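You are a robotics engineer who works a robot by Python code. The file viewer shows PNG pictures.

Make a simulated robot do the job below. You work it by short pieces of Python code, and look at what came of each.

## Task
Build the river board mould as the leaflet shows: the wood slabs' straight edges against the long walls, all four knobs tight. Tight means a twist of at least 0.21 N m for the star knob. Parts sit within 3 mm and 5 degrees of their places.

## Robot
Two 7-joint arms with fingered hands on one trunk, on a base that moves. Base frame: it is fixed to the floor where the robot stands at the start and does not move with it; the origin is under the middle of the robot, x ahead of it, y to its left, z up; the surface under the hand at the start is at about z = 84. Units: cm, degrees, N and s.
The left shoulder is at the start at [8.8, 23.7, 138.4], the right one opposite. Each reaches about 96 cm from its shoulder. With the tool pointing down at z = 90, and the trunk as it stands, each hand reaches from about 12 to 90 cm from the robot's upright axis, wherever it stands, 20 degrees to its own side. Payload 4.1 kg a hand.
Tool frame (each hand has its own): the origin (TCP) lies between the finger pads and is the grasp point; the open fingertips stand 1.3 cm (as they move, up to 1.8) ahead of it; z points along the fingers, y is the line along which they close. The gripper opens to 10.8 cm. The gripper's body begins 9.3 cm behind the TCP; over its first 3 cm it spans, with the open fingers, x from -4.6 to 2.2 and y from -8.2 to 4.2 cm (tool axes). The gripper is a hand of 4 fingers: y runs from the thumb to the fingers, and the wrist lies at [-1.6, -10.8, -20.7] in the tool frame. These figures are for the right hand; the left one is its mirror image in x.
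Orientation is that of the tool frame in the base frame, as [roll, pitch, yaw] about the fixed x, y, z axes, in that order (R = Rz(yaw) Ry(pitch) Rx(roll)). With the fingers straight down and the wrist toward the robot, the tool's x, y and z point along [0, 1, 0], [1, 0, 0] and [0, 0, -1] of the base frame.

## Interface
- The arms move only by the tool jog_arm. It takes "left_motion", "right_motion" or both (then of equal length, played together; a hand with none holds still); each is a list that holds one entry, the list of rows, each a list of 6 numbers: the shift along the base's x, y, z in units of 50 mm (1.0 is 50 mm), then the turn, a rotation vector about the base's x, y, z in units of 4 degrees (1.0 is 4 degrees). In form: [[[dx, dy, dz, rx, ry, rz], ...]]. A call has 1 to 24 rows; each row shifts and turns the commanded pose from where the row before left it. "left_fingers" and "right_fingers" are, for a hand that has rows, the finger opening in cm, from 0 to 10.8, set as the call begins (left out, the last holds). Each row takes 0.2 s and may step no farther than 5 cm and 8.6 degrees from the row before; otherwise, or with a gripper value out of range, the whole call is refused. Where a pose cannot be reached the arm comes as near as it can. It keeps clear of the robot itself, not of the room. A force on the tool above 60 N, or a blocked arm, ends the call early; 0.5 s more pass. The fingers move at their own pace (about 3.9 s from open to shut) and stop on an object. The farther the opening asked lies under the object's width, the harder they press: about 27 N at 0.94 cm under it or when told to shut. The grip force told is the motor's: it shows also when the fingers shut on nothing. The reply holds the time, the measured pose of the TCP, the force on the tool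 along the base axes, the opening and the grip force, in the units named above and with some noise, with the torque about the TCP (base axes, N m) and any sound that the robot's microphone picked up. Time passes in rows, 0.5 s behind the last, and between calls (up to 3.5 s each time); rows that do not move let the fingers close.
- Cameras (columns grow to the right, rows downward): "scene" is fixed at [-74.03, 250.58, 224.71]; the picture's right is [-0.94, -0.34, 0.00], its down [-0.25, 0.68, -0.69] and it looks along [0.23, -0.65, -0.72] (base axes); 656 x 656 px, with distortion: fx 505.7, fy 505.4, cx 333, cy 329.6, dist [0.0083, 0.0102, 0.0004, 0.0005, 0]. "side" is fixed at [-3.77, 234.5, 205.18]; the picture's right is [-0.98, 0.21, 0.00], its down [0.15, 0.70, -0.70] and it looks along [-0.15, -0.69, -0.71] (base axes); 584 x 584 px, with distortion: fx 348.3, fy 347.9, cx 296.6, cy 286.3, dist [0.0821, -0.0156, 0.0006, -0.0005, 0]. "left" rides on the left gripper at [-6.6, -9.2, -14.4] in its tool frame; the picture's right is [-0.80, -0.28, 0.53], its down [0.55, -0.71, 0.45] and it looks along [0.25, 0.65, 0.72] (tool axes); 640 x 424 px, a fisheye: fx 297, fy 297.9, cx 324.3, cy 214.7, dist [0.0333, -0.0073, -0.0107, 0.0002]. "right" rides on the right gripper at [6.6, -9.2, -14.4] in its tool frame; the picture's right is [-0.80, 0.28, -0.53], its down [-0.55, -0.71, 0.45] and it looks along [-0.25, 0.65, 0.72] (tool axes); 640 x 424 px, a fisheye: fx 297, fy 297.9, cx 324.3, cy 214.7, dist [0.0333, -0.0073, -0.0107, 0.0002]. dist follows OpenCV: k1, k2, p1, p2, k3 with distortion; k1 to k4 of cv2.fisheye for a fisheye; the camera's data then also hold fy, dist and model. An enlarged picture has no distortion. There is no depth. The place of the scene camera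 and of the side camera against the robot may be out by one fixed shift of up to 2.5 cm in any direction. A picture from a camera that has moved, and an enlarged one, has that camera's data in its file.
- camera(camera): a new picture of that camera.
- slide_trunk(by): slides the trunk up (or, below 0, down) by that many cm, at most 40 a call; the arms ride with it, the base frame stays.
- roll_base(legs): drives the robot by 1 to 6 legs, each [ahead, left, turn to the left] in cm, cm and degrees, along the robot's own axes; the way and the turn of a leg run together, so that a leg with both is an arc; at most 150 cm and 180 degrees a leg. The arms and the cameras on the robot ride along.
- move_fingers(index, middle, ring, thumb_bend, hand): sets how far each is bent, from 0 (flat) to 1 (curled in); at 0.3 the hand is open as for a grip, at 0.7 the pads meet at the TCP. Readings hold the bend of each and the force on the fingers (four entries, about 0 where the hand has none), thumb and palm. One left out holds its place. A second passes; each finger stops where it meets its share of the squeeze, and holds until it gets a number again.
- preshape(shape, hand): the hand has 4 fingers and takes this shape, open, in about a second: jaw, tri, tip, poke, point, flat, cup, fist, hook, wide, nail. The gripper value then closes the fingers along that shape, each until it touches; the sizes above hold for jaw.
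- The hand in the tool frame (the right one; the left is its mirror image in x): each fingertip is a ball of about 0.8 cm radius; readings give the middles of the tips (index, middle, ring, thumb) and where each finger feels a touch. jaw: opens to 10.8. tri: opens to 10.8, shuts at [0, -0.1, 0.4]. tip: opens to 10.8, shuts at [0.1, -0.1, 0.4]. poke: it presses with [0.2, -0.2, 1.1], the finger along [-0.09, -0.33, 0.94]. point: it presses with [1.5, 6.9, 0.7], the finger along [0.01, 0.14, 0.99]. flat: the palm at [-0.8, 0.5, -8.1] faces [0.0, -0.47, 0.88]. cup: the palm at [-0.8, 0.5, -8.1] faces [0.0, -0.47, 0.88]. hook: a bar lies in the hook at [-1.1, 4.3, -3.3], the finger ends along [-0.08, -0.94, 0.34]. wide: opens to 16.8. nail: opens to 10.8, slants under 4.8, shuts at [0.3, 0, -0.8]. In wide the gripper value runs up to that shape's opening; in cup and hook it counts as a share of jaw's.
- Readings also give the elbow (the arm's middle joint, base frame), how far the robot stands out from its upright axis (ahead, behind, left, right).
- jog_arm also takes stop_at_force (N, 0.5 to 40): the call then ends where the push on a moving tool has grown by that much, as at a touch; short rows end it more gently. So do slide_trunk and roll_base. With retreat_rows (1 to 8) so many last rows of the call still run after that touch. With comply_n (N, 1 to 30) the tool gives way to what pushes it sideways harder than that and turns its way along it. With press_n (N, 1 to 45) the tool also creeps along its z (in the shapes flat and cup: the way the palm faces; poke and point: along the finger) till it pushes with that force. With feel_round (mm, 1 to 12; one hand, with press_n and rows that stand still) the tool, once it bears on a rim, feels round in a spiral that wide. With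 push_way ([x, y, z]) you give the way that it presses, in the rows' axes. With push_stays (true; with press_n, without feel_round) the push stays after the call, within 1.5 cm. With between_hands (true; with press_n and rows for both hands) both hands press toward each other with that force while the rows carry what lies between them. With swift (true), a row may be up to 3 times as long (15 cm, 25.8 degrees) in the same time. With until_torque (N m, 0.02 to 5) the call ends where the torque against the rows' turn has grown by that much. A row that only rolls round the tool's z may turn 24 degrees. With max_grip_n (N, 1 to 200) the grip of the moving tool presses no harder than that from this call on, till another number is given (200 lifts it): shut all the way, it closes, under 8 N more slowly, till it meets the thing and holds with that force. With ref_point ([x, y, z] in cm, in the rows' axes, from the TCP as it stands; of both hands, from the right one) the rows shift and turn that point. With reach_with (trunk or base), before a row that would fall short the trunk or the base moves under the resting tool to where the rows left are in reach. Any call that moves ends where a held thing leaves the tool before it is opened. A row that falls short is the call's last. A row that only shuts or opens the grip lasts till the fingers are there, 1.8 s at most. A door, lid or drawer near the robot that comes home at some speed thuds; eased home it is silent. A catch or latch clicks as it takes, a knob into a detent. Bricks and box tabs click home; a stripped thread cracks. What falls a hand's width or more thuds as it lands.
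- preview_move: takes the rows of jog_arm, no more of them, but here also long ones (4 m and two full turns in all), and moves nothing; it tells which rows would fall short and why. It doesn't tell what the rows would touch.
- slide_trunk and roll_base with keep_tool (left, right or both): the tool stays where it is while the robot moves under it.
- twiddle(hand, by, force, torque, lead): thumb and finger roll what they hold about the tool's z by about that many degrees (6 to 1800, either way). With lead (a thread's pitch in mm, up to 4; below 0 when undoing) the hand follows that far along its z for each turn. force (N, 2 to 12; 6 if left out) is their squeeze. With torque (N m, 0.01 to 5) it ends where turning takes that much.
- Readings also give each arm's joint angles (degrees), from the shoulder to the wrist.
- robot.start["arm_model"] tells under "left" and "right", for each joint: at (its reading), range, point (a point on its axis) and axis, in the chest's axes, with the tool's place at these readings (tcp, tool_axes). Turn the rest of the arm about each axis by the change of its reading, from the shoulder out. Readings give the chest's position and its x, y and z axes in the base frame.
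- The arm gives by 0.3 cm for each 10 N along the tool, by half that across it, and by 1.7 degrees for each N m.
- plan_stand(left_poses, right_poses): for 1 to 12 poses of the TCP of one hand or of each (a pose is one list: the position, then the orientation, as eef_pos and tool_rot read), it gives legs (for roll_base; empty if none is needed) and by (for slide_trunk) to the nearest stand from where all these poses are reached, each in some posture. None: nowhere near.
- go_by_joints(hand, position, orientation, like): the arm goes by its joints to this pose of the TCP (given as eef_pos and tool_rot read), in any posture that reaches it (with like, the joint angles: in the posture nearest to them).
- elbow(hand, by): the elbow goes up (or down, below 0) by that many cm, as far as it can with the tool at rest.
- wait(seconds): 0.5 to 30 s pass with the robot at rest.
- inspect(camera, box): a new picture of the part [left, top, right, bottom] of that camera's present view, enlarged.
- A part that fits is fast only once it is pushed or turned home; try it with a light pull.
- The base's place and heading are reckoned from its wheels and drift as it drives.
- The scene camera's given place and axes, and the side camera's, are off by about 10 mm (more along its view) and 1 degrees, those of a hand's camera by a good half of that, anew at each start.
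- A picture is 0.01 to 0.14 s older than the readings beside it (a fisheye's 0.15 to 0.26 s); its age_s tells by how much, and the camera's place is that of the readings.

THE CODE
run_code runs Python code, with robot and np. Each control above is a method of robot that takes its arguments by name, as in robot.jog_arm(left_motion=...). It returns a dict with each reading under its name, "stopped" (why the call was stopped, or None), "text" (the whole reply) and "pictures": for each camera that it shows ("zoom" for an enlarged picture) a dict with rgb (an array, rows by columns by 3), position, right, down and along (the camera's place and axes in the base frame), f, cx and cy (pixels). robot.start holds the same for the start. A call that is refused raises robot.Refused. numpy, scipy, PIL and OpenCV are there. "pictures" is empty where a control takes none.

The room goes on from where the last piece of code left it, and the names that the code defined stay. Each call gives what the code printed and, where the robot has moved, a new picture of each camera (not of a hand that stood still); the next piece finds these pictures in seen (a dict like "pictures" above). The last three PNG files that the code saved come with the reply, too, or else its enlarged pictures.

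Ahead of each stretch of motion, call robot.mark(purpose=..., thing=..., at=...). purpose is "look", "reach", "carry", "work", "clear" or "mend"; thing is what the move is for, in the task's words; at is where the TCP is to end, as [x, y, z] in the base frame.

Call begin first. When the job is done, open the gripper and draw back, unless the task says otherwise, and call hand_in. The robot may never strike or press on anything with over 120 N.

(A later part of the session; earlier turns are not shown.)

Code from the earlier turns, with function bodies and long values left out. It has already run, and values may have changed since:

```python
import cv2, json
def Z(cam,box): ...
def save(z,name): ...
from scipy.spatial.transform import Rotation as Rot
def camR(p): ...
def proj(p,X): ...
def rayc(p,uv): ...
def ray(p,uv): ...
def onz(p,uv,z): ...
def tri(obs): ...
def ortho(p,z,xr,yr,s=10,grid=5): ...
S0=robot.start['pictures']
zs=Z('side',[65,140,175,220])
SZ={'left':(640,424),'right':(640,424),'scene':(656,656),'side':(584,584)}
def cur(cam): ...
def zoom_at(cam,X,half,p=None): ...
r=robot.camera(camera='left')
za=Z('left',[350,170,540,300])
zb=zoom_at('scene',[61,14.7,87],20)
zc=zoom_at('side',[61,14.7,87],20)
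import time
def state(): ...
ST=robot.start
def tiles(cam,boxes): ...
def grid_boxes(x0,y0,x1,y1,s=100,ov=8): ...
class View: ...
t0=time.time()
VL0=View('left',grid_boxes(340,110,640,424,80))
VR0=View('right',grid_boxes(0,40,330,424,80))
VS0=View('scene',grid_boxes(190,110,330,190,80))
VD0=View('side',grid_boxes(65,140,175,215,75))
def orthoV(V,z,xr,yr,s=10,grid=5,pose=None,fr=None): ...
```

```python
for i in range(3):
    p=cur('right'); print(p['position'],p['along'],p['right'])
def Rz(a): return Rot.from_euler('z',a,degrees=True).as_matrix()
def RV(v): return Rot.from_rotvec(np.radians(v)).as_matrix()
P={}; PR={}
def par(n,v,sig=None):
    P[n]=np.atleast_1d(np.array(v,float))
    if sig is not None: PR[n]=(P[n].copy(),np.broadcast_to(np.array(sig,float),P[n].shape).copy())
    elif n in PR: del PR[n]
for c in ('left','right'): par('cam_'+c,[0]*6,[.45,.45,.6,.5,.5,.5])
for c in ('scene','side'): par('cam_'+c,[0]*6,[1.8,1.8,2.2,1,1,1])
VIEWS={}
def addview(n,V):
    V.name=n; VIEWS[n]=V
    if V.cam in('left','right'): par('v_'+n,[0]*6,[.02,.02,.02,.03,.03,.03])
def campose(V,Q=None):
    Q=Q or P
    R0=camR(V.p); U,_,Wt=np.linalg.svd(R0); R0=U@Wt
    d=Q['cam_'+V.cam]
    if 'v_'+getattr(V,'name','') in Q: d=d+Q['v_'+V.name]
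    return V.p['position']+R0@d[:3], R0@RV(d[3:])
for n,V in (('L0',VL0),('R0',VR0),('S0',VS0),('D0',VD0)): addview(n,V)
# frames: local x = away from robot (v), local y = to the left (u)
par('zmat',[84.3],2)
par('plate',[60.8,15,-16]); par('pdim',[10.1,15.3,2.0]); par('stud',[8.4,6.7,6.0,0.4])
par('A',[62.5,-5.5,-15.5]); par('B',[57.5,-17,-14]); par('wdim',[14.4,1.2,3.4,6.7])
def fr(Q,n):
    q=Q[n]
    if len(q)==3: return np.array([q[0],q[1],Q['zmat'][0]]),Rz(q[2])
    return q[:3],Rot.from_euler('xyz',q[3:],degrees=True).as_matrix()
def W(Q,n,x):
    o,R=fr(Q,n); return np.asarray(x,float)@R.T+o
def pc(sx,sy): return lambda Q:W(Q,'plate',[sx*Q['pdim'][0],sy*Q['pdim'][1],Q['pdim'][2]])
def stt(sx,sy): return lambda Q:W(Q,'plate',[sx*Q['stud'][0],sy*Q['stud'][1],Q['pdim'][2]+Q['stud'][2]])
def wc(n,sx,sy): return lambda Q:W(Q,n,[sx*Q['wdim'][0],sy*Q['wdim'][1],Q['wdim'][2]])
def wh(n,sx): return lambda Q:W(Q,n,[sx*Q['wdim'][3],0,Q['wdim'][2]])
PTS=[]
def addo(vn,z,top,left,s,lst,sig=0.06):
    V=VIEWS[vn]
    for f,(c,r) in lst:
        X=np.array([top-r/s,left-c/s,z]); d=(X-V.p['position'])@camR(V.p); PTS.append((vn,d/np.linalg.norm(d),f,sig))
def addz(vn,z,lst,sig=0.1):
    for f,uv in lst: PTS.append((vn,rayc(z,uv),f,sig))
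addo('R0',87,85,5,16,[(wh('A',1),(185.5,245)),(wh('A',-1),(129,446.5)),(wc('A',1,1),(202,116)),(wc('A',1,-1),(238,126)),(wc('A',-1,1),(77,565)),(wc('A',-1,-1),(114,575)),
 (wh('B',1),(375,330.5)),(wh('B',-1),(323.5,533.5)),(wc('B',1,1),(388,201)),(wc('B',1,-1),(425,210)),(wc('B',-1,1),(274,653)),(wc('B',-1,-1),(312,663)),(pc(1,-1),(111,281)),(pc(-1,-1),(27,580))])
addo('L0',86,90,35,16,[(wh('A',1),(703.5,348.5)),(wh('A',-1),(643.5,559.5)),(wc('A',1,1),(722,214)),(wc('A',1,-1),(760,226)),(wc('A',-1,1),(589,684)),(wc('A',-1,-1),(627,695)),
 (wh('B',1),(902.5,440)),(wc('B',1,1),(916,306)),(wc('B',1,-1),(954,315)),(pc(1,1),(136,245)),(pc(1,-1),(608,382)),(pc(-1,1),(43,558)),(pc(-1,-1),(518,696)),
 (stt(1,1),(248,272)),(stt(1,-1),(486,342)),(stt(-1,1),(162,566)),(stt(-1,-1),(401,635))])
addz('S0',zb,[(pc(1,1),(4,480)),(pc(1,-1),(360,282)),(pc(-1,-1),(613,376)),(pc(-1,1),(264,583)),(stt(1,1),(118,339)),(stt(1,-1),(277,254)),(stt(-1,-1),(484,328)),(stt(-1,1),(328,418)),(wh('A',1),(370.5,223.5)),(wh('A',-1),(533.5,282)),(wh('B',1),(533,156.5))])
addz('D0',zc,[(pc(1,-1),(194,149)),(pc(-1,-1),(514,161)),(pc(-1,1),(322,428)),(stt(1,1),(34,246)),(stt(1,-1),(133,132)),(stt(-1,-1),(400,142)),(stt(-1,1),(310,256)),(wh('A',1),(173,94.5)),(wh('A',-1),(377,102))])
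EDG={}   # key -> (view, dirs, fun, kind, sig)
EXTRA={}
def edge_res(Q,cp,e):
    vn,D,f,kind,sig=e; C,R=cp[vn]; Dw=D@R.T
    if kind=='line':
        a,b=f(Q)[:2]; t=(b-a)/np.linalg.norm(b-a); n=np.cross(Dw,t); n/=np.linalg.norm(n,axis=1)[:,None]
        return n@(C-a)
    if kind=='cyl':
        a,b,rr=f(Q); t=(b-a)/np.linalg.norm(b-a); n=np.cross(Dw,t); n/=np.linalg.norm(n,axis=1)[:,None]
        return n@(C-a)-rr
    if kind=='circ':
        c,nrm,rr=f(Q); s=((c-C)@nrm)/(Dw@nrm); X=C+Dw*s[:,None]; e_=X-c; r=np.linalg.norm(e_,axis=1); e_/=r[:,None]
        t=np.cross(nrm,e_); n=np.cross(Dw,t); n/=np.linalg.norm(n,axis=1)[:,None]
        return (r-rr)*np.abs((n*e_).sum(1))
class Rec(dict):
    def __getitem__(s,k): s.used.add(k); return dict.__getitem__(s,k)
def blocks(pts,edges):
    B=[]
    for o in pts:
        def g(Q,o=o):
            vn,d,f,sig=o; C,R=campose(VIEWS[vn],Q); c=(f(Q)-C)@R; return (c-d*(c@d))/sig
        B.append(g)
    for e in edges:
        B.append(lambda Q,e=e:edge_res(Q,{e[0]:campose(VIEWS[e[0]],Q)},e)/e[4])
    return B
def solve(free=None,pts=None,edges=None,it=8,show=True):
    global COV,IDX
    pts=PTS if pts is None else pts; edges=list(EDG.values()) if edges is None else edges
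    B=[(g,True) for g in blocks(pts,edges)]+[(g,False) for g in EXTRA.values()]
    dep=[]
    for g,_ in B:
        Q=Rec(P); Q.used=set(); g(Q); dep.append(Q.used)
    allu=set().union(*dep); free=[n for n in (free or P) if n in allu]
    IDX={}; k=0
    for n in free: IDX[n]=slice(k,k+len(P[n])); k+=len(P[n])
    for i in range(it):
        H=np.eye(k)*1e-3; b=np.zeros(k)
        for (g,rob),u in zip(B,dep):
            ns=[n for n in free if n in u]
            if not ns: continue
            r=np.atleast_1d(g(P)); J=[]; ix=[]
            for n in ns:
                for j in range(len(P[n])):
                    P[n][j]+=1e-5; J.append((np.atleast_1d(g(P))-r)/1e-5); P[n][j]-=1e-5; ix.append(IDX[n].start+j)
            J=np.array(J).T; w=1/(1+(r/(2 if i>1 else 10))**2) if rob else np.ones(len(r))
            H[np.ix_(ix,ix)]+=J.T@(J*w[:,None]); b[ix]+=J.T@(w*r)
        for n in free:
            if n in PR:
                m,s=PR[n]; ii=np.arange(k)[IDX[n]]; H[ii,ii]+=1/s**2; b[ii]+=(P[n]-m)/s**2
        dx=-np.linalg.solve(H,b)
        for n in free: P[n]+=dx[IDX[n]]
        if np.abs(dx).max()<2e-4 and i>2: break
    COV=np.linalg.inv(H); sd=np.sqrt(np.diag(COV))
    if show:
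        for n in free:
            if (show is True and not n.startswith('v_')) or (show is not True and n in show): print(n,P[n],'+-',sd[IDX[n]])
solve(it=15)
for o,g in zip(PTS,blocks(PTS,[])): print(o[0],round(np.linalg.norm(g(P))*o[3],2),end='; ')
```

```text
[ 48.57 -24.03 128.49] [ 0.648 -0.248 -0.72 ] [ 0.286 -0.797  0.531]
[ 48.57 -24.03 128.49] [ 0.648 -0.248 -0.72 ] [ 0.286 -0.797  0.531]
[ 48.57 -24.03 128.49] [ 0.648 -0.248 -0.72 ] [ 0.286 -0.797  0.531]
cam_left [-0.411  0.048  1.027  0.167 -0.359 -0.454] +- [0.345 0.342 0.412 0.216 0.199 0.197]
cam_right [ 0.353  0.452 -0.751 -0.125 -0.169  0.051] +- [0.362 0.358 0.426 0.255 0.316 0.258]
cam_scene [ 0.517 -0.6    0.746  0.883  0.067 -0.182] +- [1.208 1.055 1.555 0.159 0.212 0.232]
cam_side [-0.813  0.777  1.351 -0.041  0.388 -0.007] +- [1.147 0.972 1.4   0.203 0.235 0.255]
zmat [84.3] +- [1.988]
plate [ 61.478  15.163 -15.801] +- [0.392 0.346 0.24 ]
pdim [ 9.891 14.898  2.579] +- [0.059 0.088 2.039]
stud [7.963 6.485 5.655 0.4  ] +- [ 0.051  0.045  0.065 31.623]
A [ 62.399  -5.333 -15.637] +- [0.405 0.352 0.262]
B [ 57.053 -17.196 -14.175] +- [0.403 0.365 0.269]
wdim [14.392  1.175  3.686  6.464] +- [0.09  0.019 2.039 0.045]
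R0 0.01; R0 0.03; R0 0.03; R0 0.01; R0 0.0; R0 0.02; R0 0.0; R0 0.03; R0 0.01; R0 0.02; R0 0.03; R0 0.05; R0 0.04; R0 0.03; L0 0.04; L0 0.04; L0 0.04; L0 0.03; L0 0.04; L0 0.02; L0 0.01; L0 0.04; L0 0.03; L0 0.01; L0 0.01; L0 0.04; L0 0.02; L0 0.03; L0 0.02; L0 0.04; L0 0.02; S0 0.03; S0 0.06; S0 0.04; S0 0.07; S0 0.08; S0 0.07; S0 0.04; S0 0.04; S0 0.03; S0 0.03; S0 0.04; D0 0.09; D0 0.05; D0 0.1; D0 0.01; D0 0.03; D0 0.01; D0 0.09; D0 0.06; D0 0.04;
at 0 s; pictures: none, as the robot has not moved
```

```python
def toolpose(st,h): return np.array(st[h+'_eef_pos'],float),Rot.from_euler('xyz',st[h+'_tool_rot'],degrees=True).as_matrix()
def tips(st,h):
    t,R=toolpose(st,h); return np.array(st[h+'_fingertips'])@R.T+t
def virt(V,X,half,n=400,up=(0,0,1),pose=None):
    C,R=pose or campose(V); X=np.array(X,float); a=X-C; d=np.linalg.norm(a); a/=d
    r=np.cross(a,up); r/=np.linalg.norm(r); dn=np.cross(a,r); f=n/2/(half/d)
    u,v=np.meshgrid(np.arange(n)-n/2,np.arange(n)-n/2)
    D=(u[...,None]*r+v[...,None]*dn)/f+a
    return dict(rgb=V.sample(D@R),position=C,right=r,down=dn,along=a,f=f,cx=n/2,cy=n/2,Rc=R,V=V)
def dcam(z,uv): return ray(z,uv)@z['Rc']
def circ(z,X,r,col=(0,255,0)):
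    uv=proj(z,X); rr=r*z['f']/((np.array(X)-z['position'])@z['along'])
    cv2.circle(z['rgb'],(int(uv[0]*16),int(uv[1]*16)),int(rr*16),col,1,cv2.LINE_AA,4)
def poly(z,Xs,col=(0,255,0),closed=False):
    uv=proj(z,np.array(Xs)); 
    if np.abs(uv).max()>1e5: return
    cv2.polylines(z['rgb'],[(uv*16).astype(np.int32)],closed,col,1,cv2.LINE_AA,4)
def boxat(V,X,half):
    C,R=campose(V); p=dict(V.p); p.update(position=C,right=R[:,0],down=R[:,1],along=R[:,2])
    uv=proj(p,X); h=max(20,half/np.linalg.norm(np.array(X)-C)*p['f']); Wd,H=SZ[V.cam]
    return [np.clip(uv[0]-h,0,Wd-20),np.clip(uv[1]-h,0,H-20),np.clip(uv[0]+h,20,Wd),np.clip(uv[1]+h,20,H)]
def sheet(zs,nc):
    ims=[z['rgb'] if isinstance(z,dict) else z for z in zs]
    while len(ims)%nc: ims.append(np.zeros_like(ims[0]))
    return np.vstack([np.hstack(ims[i:i+nc]) for i in range(0,len(ims),nc)])
def bright(z,g=0.6):
    z['rgb']=(255*(z['rgb']/255.)**g).astype(np.uint8); return z
out=[]
for V in (VS0,VD0):
    for h in ('left','right'):
        t,R=toolpose(ST,h); V.add([boxat(V,t+[0,0,5],16)]); z=bright(virt(V,t+[0,0,5],11,500))
        for X in tips(ST,h): circ(z,X,0.8)
        out.append(z)
save(sheet(out,2),'a.png')
out=[]
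for V,h in ((VL0,'left'),(VR0,'right')):
    T=tips(ST,h)
    for X in (T[0],T[3]):
        V.add([boxat(V,X,3)]); z=bright(virt(V,X,3,500))
        for Y in T: circ(z,Y,0.8)
        out.append(z)
save(sheet(out,2),'b.png')
```

```text
at 0 s; pictures: a.png, b.png
```

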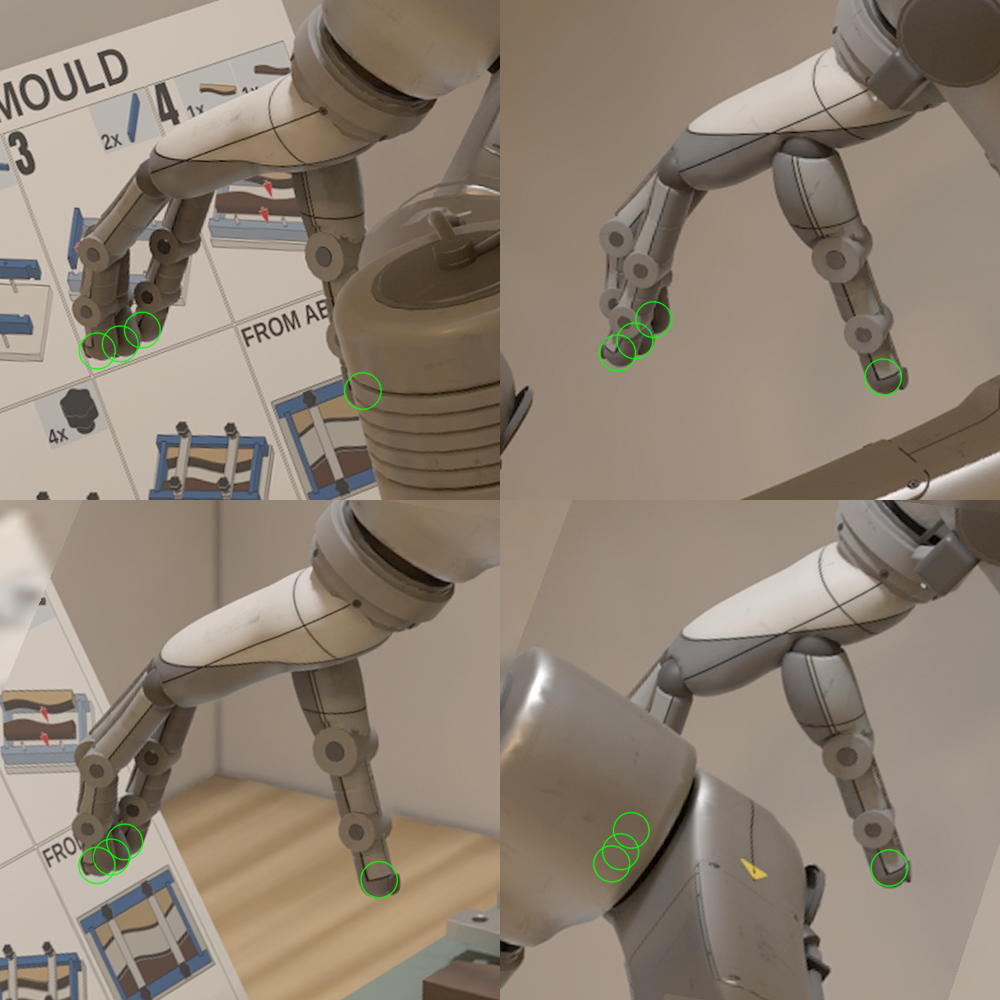

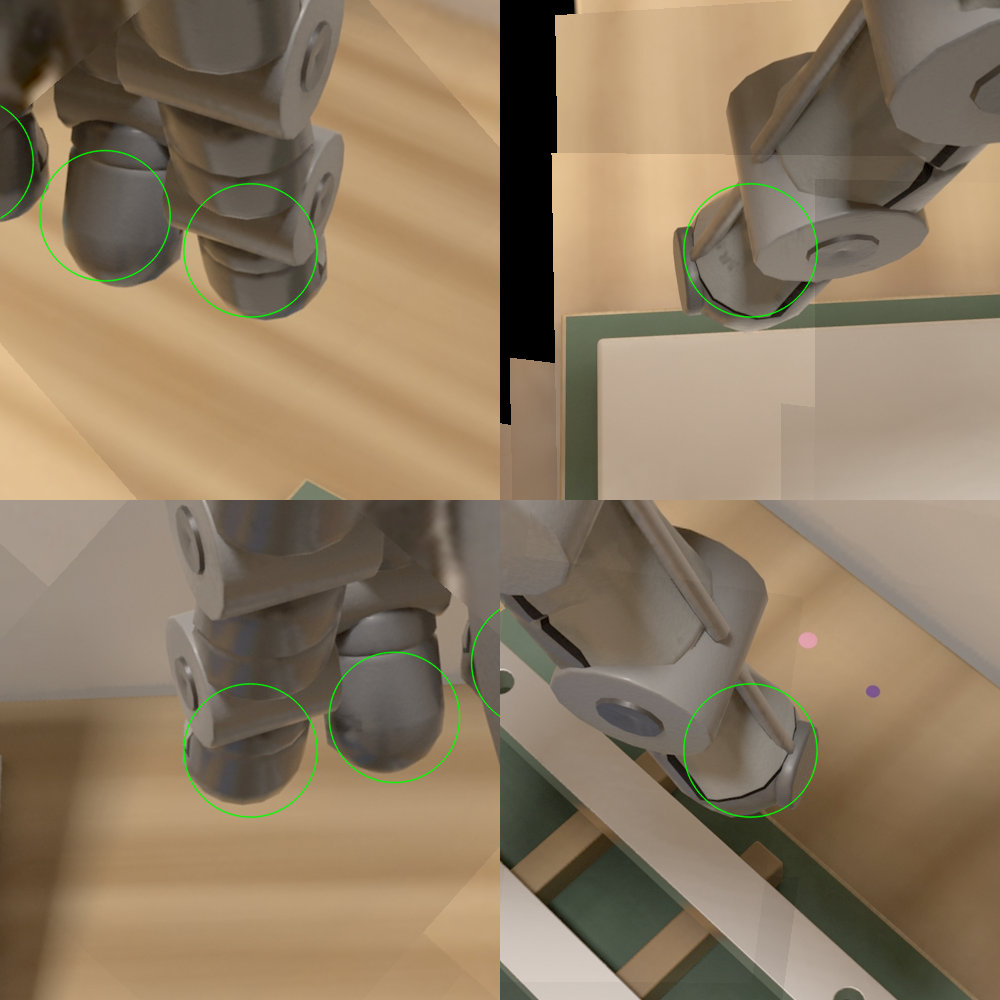

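```python
TIPJ=np.array([[0.89,6.14,0.39],[-1.0,6.16,0.41],[-2.84,6.17,0.05],[-0.66,-6.12,0.19]])
def mir(h): return np.array([-1,1,1.]) if h=='left' else np.ones(3)
def tw(st,h,x):
    t,R=toolpose(st,h); return (np.array(x)*mir(h))@R.T+t
def addv(z,lst,sig=0.05):
    for f,uv in lst: PTS.append((z['V'].name,dcam(z,uv),f,sig))
K=lambda X:(lambda Q:X)
st0=ST
par('h1',[1.8,6.6,-4],0.7); par('h2',[1.7,6.6,-1.5],0.7); par('h3',[0.3,-5.2,-2],0.7)
def hp(h,n): return lambda Q:tw(st0,h,Q[n])
addv(out[0],[(K(tw(ST,'left',TIPJ[0])),(264,262)),(K(tw(ST,'left',TIPJ[1])),(121,230))],0.08)
addv(out[1],[(K(tw(ST,'left',TIPJ[3])),(252,265))],0.1)
addv(out[2],[(K(tw(ST,'right',TIPJ[0])),(244,246)),(K(tw(ST,'right',TIPJ[1])),(387,216))],0.08)
addv(out[3],[(K(tw(ST,'right',TIPJ[3])),(236,250))],0.1)
addv(out[0],[(hp('left','h1'),(317,57)),(hp('left','h2'),(322,200))],0.03)
addv(out[1],[(hp('left','h3'),(342,251))],0.03)
addv(out[2],[(hp('right','h1'),(190,40)),(hp('right','h2'),(186,184))],0.03)
addv(out[3],[(hp('right','h3'),(130,217))],0.03)
for V,h,lst in ((VS0,'right',[(3,(383,376)),(0,(618,350))]),(VS0,'left',[(2,(96,346))]),(VD0,'left',[(3,(377,378))]),(VD0,'right',[(3,(888,368))])):
    t,R=toolpose(ST,h); z=virt(V,t+[0,0,5],11,500)
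    addv(z,[(K(tw(ST,h,TIPJ[i])),uv) for i,uv in lst],0.12)
from scipy.ndimage import gaussian_filter1d
def find_edge(V,Xs,Ts,w,seg,thr=4,sm=0.025,sign=0):
    C,R=campose(V); A=Xs-C; N=np.cross(A,Ts); N/=np.linalg.norm(N,axis=1)[:,None]
    ds=0.01; o=np.arange(-w-0.08,w+0.0801,ds); l=np.linspace(-seg/2,seg/2,7)
    X=A[:,None,None,:]+l[None,:,None,None]*Ts[:,None,None,:]+o[None,None,:,None]*N[:,None,None,:]
    im=V.sample(X.reshape(-1,len(o),3)@R).astype(float); im=255*(im/255)**0.7
    im=im.reshape(len(Xs),len(l),len(o),3).mean(1)
    if V.cam in('scene','side'): sm=0.06
    g=gaussian_filter1d(im,sm/ds,axis=1,order=1)*sm/ds*2.5; G=np.linalg.norm(g,axis=2)
    if sign: G=G*(sign*g.sum(2)>0)
    D=[]
    for i in range(len(Xs)):
        gi=G[i,8:-8]*np.exp(-0.25*(o[8:-8]/w)**2); j=int(np.argmax(gi))
        if j==0 or j==len(gi)-1 or gi[j]<thr: continue
        j+=8
        while j<len(o)-2 and G[i,j+1]>G[i,j]: j+=1
        while j>1 and G[i,j-1]>G[i,j]: j-=1
        a,b,c=G[i,j-1:j+2]; off=o[j]+ds*0.5*(a-c)/min(a-2*b+c,-1e-6)
        d=(A[i]+off*N[i])@R; D.append(d/np.linalg.norm(d))
    return np.array(D)
def meas(key,vn,f,kind='line',w=0.2,rng=(0.05,0.95),n=None,sig=None,thr=6,sign=0):
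    V=VIEWS[vn]; C,R=campose(V)
    if kind in('line','cyl'):
        q=f(P); a,b=q[:2]; L=np.linalg.norm(b-a); t=(b-a)/L; n=n or int(np.clip(L*(rng[1]-rng[0])/1.2,4,14))
        Xs=a+np.linspace(rng[0],rng[1],n)[:,None]*(b-a); Ts=np.tile(t,(n,1)); seg=min(0.6,L*0.1)
        if kind=='cyl':
            N=np.cross(Xs-C,Ts); N/=np.linalg.norm(N,axis=1)[:,None]; Xs=Xs+q[2]*N
    else:
        c,nr,rr=f(P); e1=np.cross(nr,c-C); e1/=np.linalg.norm(e1); e2=np.cross(e1,nr)   # e2: away from camera
        if rng==(0.05,0.95): rng=(0,340)
        n=n or 14; an=np.radians(np.linspace(rng[0],rng[1],n))[:,None]; Xs=c+rr*(np.cos(an)*e1+np.sin(an)*e2); Ts=-np.sin(an)*e1+np.cos(an)*e2; seg=rr*0.25
    D=find_edge(V,Xs,Ts,w,seg,thr,sign=sign)
    sig=sig or (0.06 if V.cam in('scene','side') else 0.03)
    if len(D)>=2: EDG[(vn,)+tuple(key)]=(vn,D,f,kind,sig)
    else: EDG.pop((vn,)+tuple(key),None)
def box_edges(frn,lohi,C):
    lo,hi=lohi(P); o,R=fr(P,frn); c=(C-o)@R; E=[]
    def vis(ax,s): return c[ax]>hi[ax] if s else c[ax]<lo[ax]
    for ax in range(3):
        j,k=[i for i in range(3) if i!=ax]
        for sj in (0,1):
            for sk in (0,1):
                if vis(j,sj) or vis(k,sk):
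                    def f(Q,ax=ax,j=j,k=k,sj=sj,sk=sk):
                        lh=lohi(Q); a=np.zeros((2,3)); a[:,j]=lh[sj][j]; a[:,k]=lh[sk][k]; a[0,ax]=lh[0][ax]; a[1,ax]=lh[1][ax]; return W(Q,frn,a)
                    E.append(('xyz'[ax]+'-+'[sj]+'-+'[sk],f))
    return E
LH={'plate':lambda Q:([-Q['pdim'][0],-Q['pdim'][1],0],Q['pdim']),
    'wall':lambda Q:([-Q['wdim'][0],-Q['wdim'][1],0],Q['wdim'][:3])}
def measbox(vn,frn,kind,w=0.2,only=None,skip=(),**kw):
    C,_=campose(VIEWS[vn])
    for nm,f in box_edges(frn,LH[kind],C):
        if (only is None or nm in only) and nm not in skip: meas((frn,nm),vn,f,w=w,**kw)
def draw(z,keys=None,model=True):
    vn=z['V'].name; C,R=campose(z['V'])
    for k,e in EDG.items():
        if e[0]!=vn or (keys and k[1] not in keys): continue
        q=e[2](P)
        if model:
            if e[3]=='line': poly(z,q[:2])
            elif e[3]=='circ':
                c,nr,rr=q; e1=np.cross(nr,[1,.1,0]); e1/=np.linalg.norm(e1); e2=np.cross(nr,e1); an=np.linspace(0,6.283,30)[:,None]; poly(z,c+rr*(np.cos(an)*e1+np.sin(an)*e2))
        r=edge_res(P,{vn:(C,R)},e)
        for d,ri in zip(e[1],r):
            uv=proj(z,z['position']+z['Rc']@d*30)
            if np.abs(uv).max()<1e4: cv2.circle(z['rgb'],(int(uv[0]*16),int(uv[1]*16)),28,(255,255,0) if abs(ri)<2*e[4] else (255,0,0),-1,cv2.LINE_AA,4)
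    return z
solve(show=False)
# mat height from the bottom corners
P['pdim'][2]+=P['zmat'][0]-85; P['wdim'][2]+=P['zmat'][0]-85; P['zmat'][0]=85
addz('S0',zb,[(lambda Q:W(Q,'plate',[-Q['pdim'][0],Q['pdim'][1],0]),(266,613)),(lambda Q:W(Q,'A',[-Q['wdim'][0],Q['wdim'][1],0]),(630,376))])
addo('L0',86,90,35,16,[(lambda Q:W(Q,'A',[-Q['wdim'][0],Q['wdim'][1],0]),(570,679))])
solve()
par('hr',[0.47])
def hole(n,sx,dim='wdim',r='hr'): return lambda Q:(W(Q,n,[sx*Q[dim][3],0,Q[dim][2]]),fr(Q,n)[1][:,2],Q[r][0])
def stud(sx,sy,s,pl='plate'): return lambda Q:(W(Q,pl,[sx*Q['stud'][0],sy*Q['stud'][1],Q['pdim'][2]]),W(Q,pl,[sx*Q['stud'][0],sy*Q['stud'][1],Q['pdim'][2]+Q['stud'][2]]),s*Q['stud'][3])
for w in (0.25,0.15):
    for vn in VIEWS:
        measbox(vn,'plate','plate',w); 
        for n in 'AB':
            measbox(vn,n,'wall',w)
            for sx in (1,-1): meas((n,'h',sx),vn,hole(n,sx),'circ',w)
        for sx in (1,-1):
            for sy in (1,-1):
                for s in (1,-1): meas(('stud',sx,sy,s),vn,stud(sx,sy,s),'cyl',w,rng=(0.62,0.9))
    solve(show=(w<0.2))
save(draw(virt(VL0,[62,8,87],26,1100,up=(1,0,0))),'a.png')
save(draw(virt(VR0,[60,-5,87],22,1000,up=(1,0,0))),'b.png')
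save(draw(virt(VS0,[60,5,87],24,1000)),'c.png')
```

```text
cam_left [-0.613  0.047  0.992  0.061 -0.28  -0.466] +- [0.064 0.073 0.101 0.167 0.139 0.106]
cam_right [ 0.39   0.588 -0.942  0.031 -0.13   0.126] +- [0.084 0.08  0.118 0.171 0.192 0.131]
cam_scene [ 0.664  0.101  0.941  1.009  0.045 -0.203] +- [0.965 0.705 0.969 0.137 0.177 0.135]
cam_side [-0.398  1.069  1.229 -0.01   0.323  0.005] +- [0.866 0.68  1.021 0.171 0.177 0.205]
zmat [84.99] +- [0.152]
plate [ 61.438  15.293 -15.77 ] +- [0.08  0.055 0.145]
pdim [ 9.916 14.936  1.879] +- [0.034 0.049 0.097]
stud [7.982 6.502 5.657 0.4  ] +- [ 0.035  0.033  0.059 31.623]
A [ 62.366  -5.264 -15.555] +- [0.091 0.062 0.177]
B [ 57.007 -17.18  -14.119] +- [0.093 0.07  0.178]
wdim [14.458  1.179  2.984  6.49 ] +- [0.039 0.017 0.102 0.028]
h1 [ 1.59   5.782 -3.086] +- [0.162 0.528 0.404]
h2 [ 1.61   6.075 -0.859] +- [0.147 0.492 0.439]
h3 [ 0.556 -5.59  -2.122] +- [0.217 0.153 0.489]
cam_left [-0.614  0.132  1.034  0.319 -0.155 -0.49 ] +- [0.044 0.045 0.07  0.079 0.055 0.051]
cam_right [ 0.291  0.544 -1.094 -0.075  0.077  0.284] +- [0.046 0.047 0.075 0.075 0.058 0.051]
cam_scene [ 0.017  0.348  1.78   1.14   0.178 -0.268] +- [0.386 0.255 0.451 0.031 0.057 0.056]
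cam_side [ 0.214  1.42   0.906  0.071  0.235 -0.022] +- [0.35  0.213 0.37  0.029 0.054 0.058]
zmat [85.055] +- [0.091]
plate [ 61.504  15.226 -15.887] +- [0.055 0.035 0.07 ]
pdim [ 9.944 14.925  1.922] +- [0.016 0.024 0.011]
stud [7.957 6.481 5.588 0.378] +- [0.014 0.013 0.039 0.004]
A [ 62.386  -5.245 -15.92 ] +- [0.056 0.016 0.082]
B [ 56.985 -17.127 -14.453] +- [0.057 0.027 0.077]
wdim [14.437  1.203  3.08   6.482] +- [0.023 0.003 0.01  0.011]
h1 [ 1.647  5.664 -3.169] +- [0.162 0.533 0.406]
h2 [ 1.672  5.948 -0.964] +- [0.147 0.495 0.441]
h3 [ 0.423 -5.51  -1.723] +- [0.185 0.129 0.411]
hr [0.439] +- [0.003]
at 0 s; pictures: a.png, b.png, c.png
```

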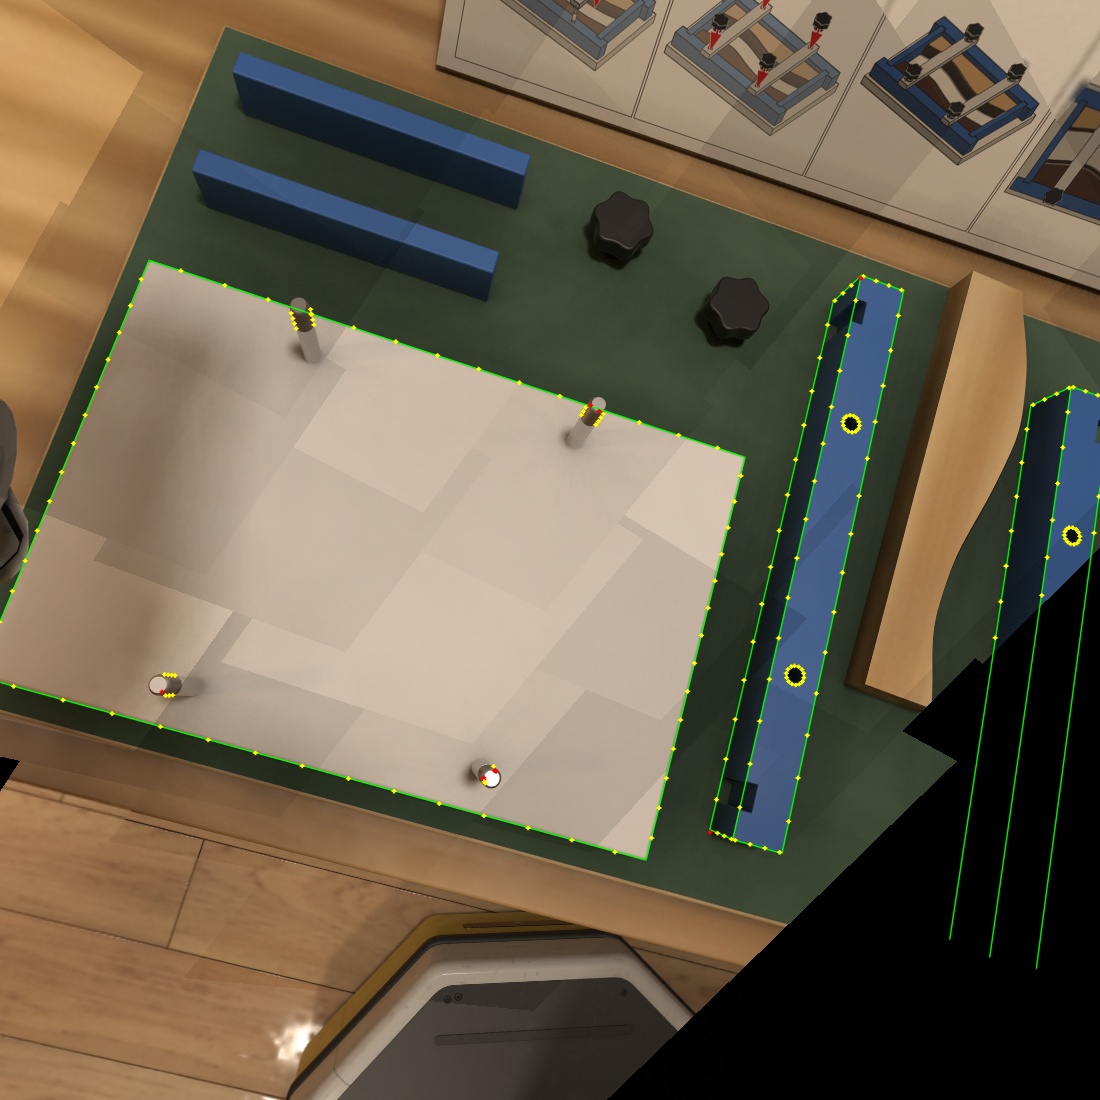

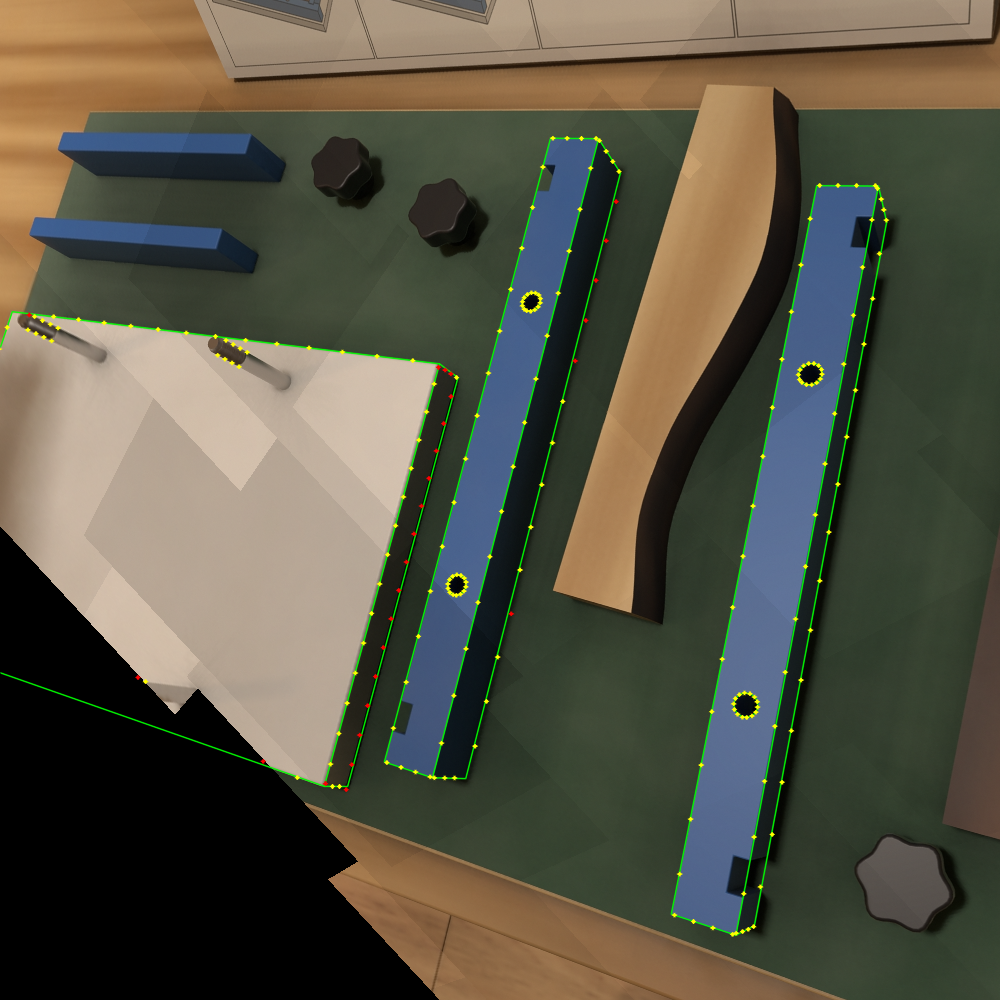

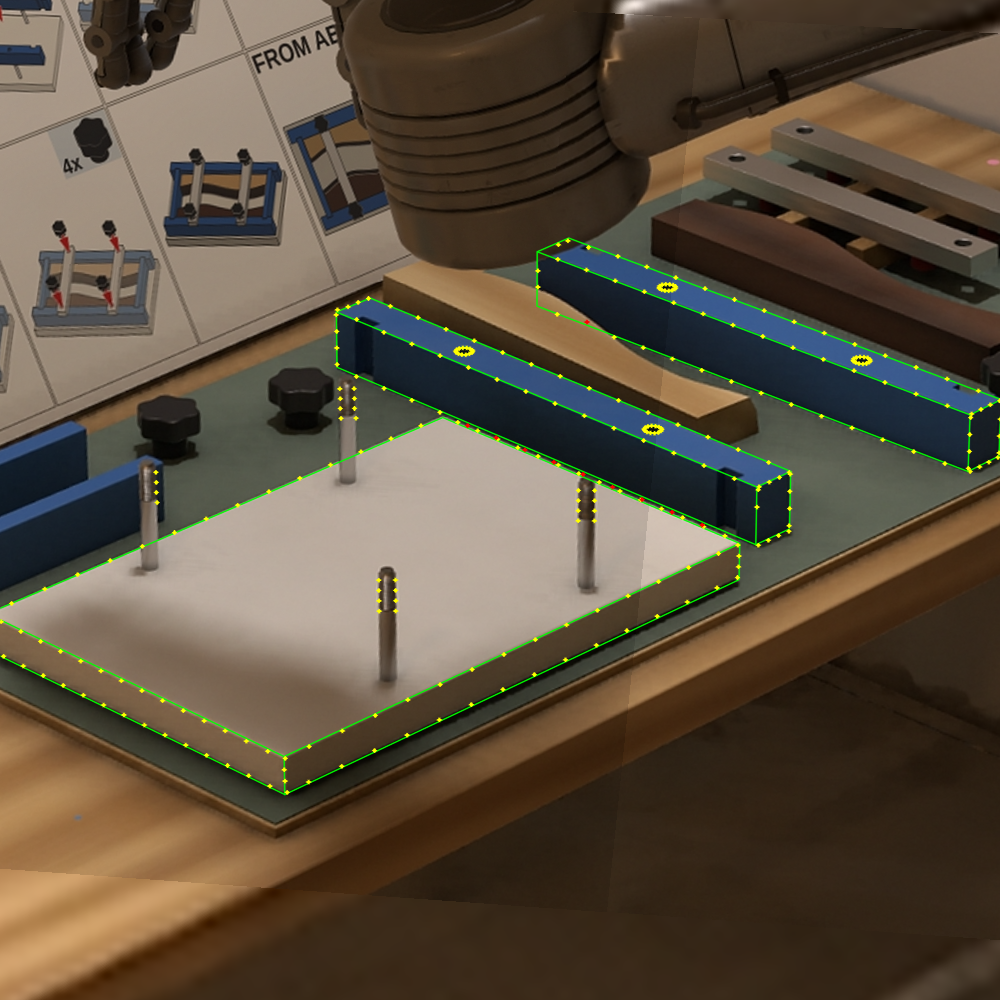

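```python
def reweight():
    for k,e in list(EDG.items()):
        nm=k[2] if isinstance(k[2],str) else ''
        base=0.06 if VIEWS[e[0]].cam in('scene','side') else 0.03
        if len(nm)==3 and nm[0] in 'xy' and nm[2]=='-' and len(P.get(k[1],[0]*3))==3: base=0.25
        elif k[1].startswith('plate'): base*=2.5
        EDG[k]=e[:4]+(base,)
reweight()
EXTRA['holes']=lambda Q:(Q['stud'][1]-Q['wdim'][3])/0.003
solve()
FP=(np.array([P['plate'][0],P['plate'][1],0]),Rz(P['plate'][2]))
zm=P['zmat'][0]
save(orthoV(VR0,zm+3,(-12,26),(-60,-15),24,pose=campose(VR0),fr=FP),'a.png')
save(orthoV(VL0,zm+3,(-12,28),(-32,18),22,pose=campose(VL0),fr=FP),'b.png')
VS0.add([boxat(VS0,[57,-30,87],18)]); VS0.add([boxat(VS0,[73,3,88],8)])
save(sheet([bright(virt(VS0,[55,-30,87],17,700)),bright(virt(VS0,[73,3,88],7,700))],2),'c.png')
```

```text
cam_left [-0.599  0.125  1.014  0.263 -0.28  -0.462] +- [0.044 0.048 0.073 0.09  0.066 0.054]
cam_right [ 0.363  0.569 -0.977 -0.037 -0.075  0.288] +- [0.048 0.05  0.078 0.087 0.07  0.056]
cam_scene [ 0.45  -0.124  1.213  1.003  0.096 -0.269] +- [0.431 0.297 0.477 0.044 0.066 0.063]
cam_side [ 0.479  0.947  0.428 -0.069  0.22  -0.07 ] +- [0.378 0.258 0.397 0.045 0.06  0.066]
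zmat [84.994] +- [0.096]
plate [ 61.512  15.293 -15.836] +- [0.057 0.036 0.079]
pdim [ 9.948 14.952  1.934] +- [0.019 0.027 0.03 ]
stud [7.968 6.491 5.614 0.378] +- [0.015 0.011 0.041 0.004]
A [ 62.423  -5.207 -15.859] +- [0.058 0.018 0.093]
B [ 57.025 -17.111 -14.371] +- [0.059 0.029 0.086]
wdim [14.457  1.195  3.038  6.491] +- [0.024 0.004 0.027 0.011]
h1 [ 1.596  5.746 -3.1  ] +- [0.161 0.533 0.406]
h2 [ 1.621  6.03  -0.887] +- [0.148 0.497 0.443]
h3 [ 0.555 -5.598 -2.084] +- [0.185 0.13  0.413]
hr [0.44] +- [0.003]
at 0 s; pictures: a.png, b.png, c.png
```

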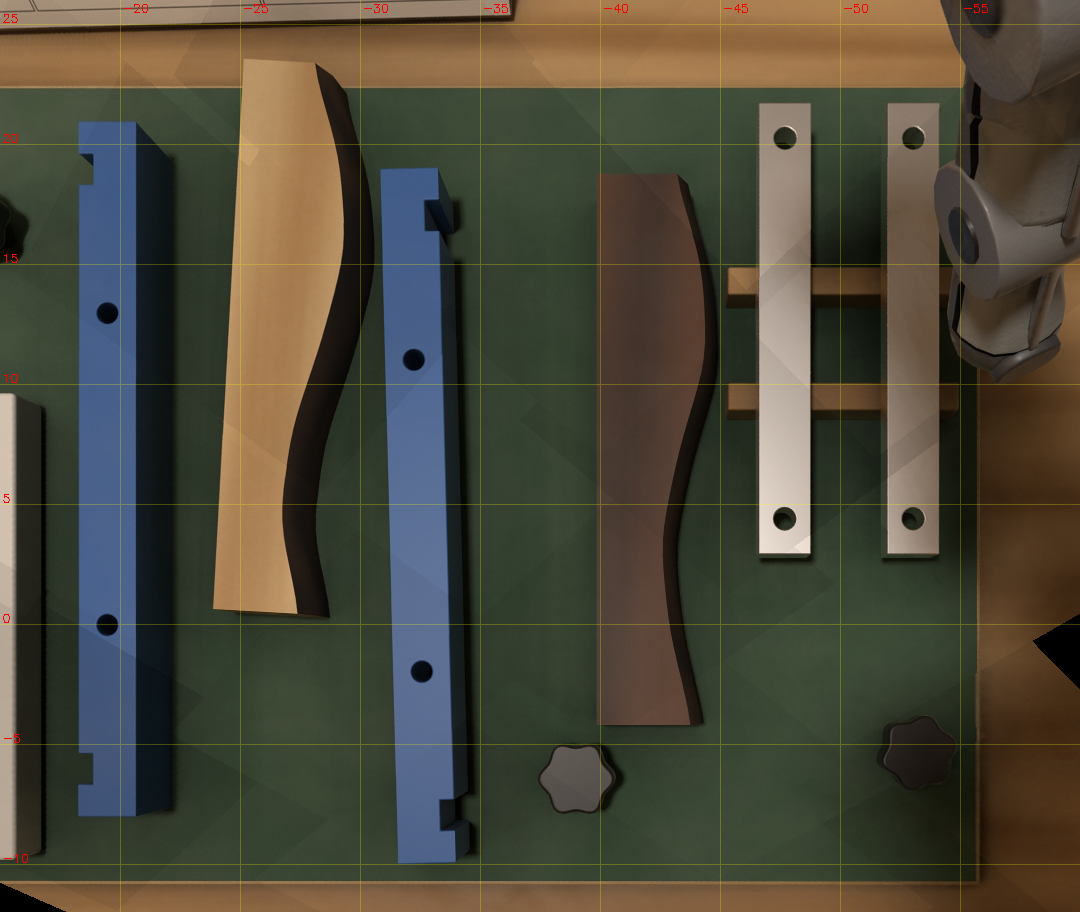

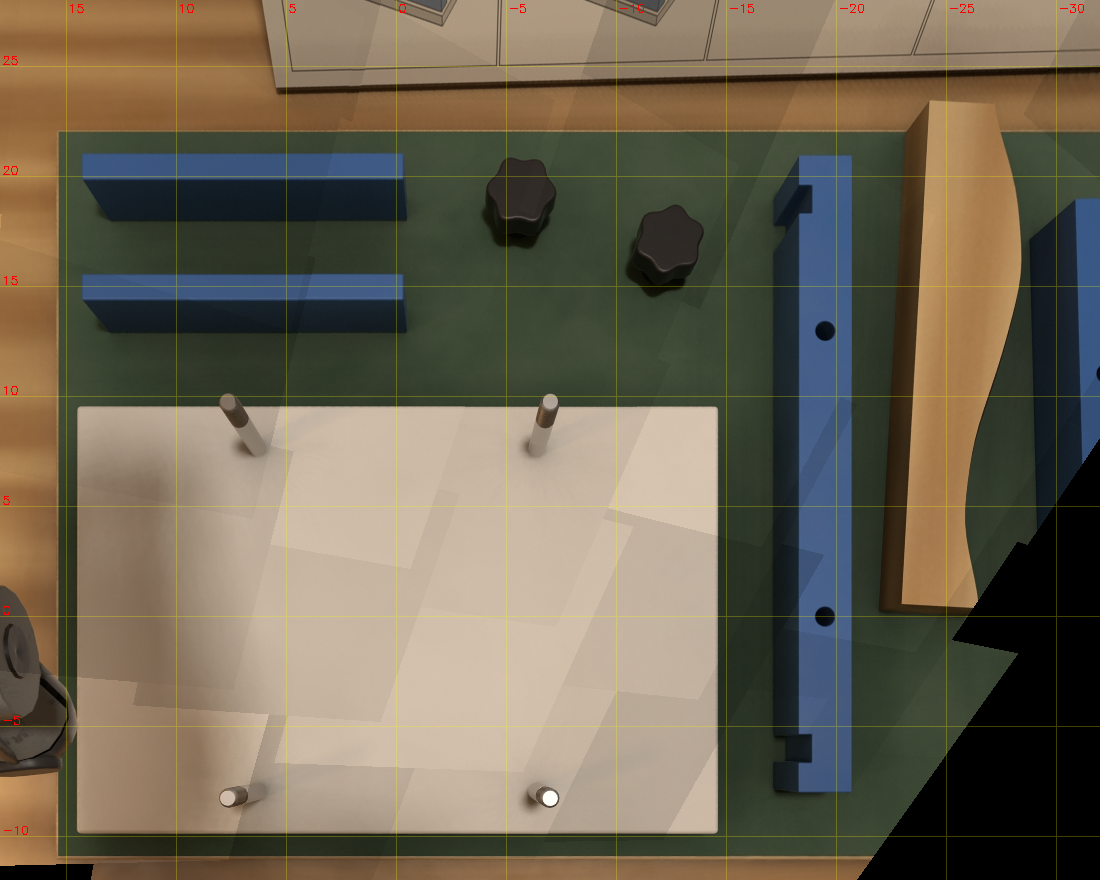

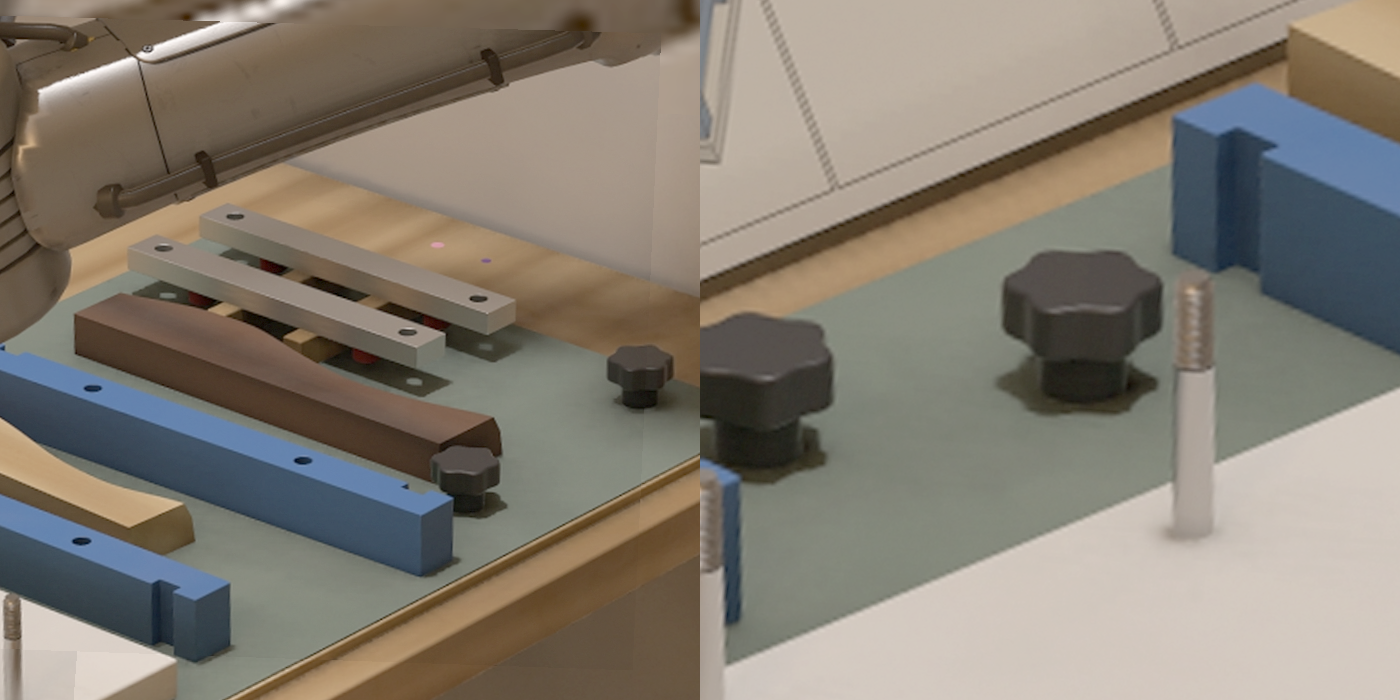

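```python
def PF(x,y,z=0): return W(P,'plate',[x,y,0])*[1,1,0]+[0,0,z]
def toPF(X): o,R=fr(P,'plate'); return (np.array(X)-o*[1,1,0])@R
a0=P['plate'][2]
def mk(n,x,y,a): par(n,list(PF(x,y)[:2])+[a0+a])
mk('E1',14.97,6.97,90); mk('E2',20.45,6.97,90); par('edim',[7.28,0.58,3.0])
LH['end']=lambda Q:([-Q['edim'][0],-Q['edim'][1],0],Q['edim'])
# slabs: origin at middle of the straight edge, body at local -y
mk('SL',12.2,-24.35,-3.1); mk('SD',7.4,-39.9,0); par('sdim',[11.6,3.0,2.5])
LH['slab']=lambda Q:([-Q['sdim'][0],-3.0,0],[Q['sdim'][0],0,Q['sdim'][2]])
mk('C1',12.45,-47.75,0); mk('C2',12.45,-53.1,0); par('bdim',[9.45,1.08,2.7,8.0]); par('bhr',[0.48]); par('bth',[1.2])
LH['bar']=lambda Q:([-Q['bdim'][0],-Q['bdim'][1],Q['bdim'][2]-Q['bth'][0]],Q['bdim'][:3])
EXTRA['bholes']=lambda Q:(Q['stud'][0]-Q['bdim'][3])/0.003
EXTRA['eh']=lambda Q:(Q['edim'][2]-Q['wdim'][2])/0.05
new=['E1','E2','edim','SL','SD','sdim','C1','C2','bdim','bhr','bth']
for w in (0.35,0.2,0.12):
    for vn in VIEWS:
        for n in ('E1','E2'): measbox(vn,n,'end',w)
        measbox(vn,'SL','slab',w,only=['x++','y++','y-+','z++','z-+'])
        if vn!='L0':
            measbox(vn,'SD','slab',w,only=['x++','y++','y-+','z++'])
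        if vn in('R0','S0'):
            for n in ('C1','C2'):
                measbox(vn,n,'bar',w,only=['x++','x-+','y++','y-+']+(['x+-','y--','z++','z--'] if vn=='S0' else []))
                for sx in (1,-1): meas((n,'h',sx),vn,hole(n,sx,'bdim','bhr'),'circ',w)
    reweight(); solve(new,show=(w<0.15))
for n in ['A','B','E1','E2','SL','SD','C1','C2']: print(n,toPF([*P[n][:2],0]),P[n][2]-a0)
save(draw(virt(VR0,[60,-25,87],20,1000,up=(1,0,0)),keys=new),'a.png')
save(draw(virt(VS0,[62,-10,87],30,1100),keys=new),'b.png')
AM=robot.start['arm_model']
def fk(h,q):
    m=AM[h]; R=np.eye(3); t=np.zeros(3); pts=[]; axs=[]
    for i in range(7):
        p=np.array(m['point'][i]); a=np.array(m['axis'][i]); a=a/np.linalg.norm(a)
        pts.append(R@p+t); axs.append(R@a)
        th=np.radians(q[i]-m['at'][i]); Kx=np.array([[0,-a[2],a[1]],[a[2],0,-a[0]],[-a[1],a[0],0]]); Ri=np.eye(3)+np.sin(th)*Kx+(1-np.cos(th))*Kx@Kx
        t=t+R@(p-Ri@p); R=R@Ri
    return R@np.array(m['tcp'])+t, R@np.array(m['tool_axes']).T, np.array(pts), np.array(axs)
def TR(psi,tilt=None):
    R=Rz(psi)@np.array([[0,1,0],[1,0,0],[0,0,-1.]]).T
    return R if tilt is None else R@RV(tilt)
def ik(h,X,R,chest,q0,n=60):
    c,Rc=chest; X=(np.array(X)-c)@Rc; R=Rc.T@R; q=np.array(q0,float); rg=np.array(AM[h]['range'])
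    for i in range(n):
        t,Rt,p,a=fk(h,q); e=np.r_[(X-t)/30,Rot.from_matrix(R@Rt.T).as_rotvec()]
        if np.linalg.norm(e)<1e-3: return q,0
        J=np.vstack([np.cross(a,t-p).T/30,a.T]); dq=J.T@np.linalg.solve(J@J.T+1e-3*np.eye(6),e); dq*=min(1,0.5/np.abs(dq).max())
        q=np.clip(q+np.degrees(dq),rg[:,0],rg[:,1])
    return q,np.linalg.norm(e)
def chest_of(st): return np.array(st['chest position']),np.array(st['chest axes']).T
print(fk('left',ST['right_joint angles'])[0],fk('left',ST['right_joint angles'])[2][3])
save(sheet([bright(virt(View('scene',[[200,20,400,160]]),[40,0,125],45,800))],1),'c.png')
```

```text
E1 [77.822 17.94  74.062] +- [0.005 0.006 0.048]
E2 [83.106 16.44  74.09 ] +- [0.006 0.006 0.052]
edim [7.295 0.588 2.992] +- [0.005 0.003 0.006]
SL [ 66.907 -11.283 -19.039] +- [0.007 0.006 0.045]
SD [ 57.891 -25.04  -15.849] +- [0.01  0.008 0.063]
sdim [11.743  3.     2.047] +- [ 0.006 31.623  0.007]
C1 [ 60.481 -34.035 -15.881] +- [0.007 0.006 0.041]
C2 [ 59.004 -39.222 -15.836] +- [0.007 0.006 0.042]
bdim [9.466 1.087 2.627 7.973] +- [0.007 0.004 0.008 0.003]
bhr [0.469] +- [0.004]
bth [1.17] +- [0.051]
A [  6.47  -19.474   0.   ] -0.023658830176863432
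B [  4.526 -32.399   0.   ] 1.4645845971782308
E1 [14.969  6.997  0.   ] 89.89734616866627
E2 [20.462  6.995  0.   ] 89.92518260580114
SL [ 12.442 -24.096   0.   ] -3.2033046310239968
SD [  7.523 -39.79    0.   ] -0.013789066353293578
C1 [ 12.469 -47.737   0.   ] -0.045343040180471306
C2 [ 12.463 -53.131   0.   ] -1.2414821600970072e-05
[ 56.852  30.473 -22.911] [ 27.525  34.163 -30.792]
at 0 s; pictures: a.png, b.png, c.png
```

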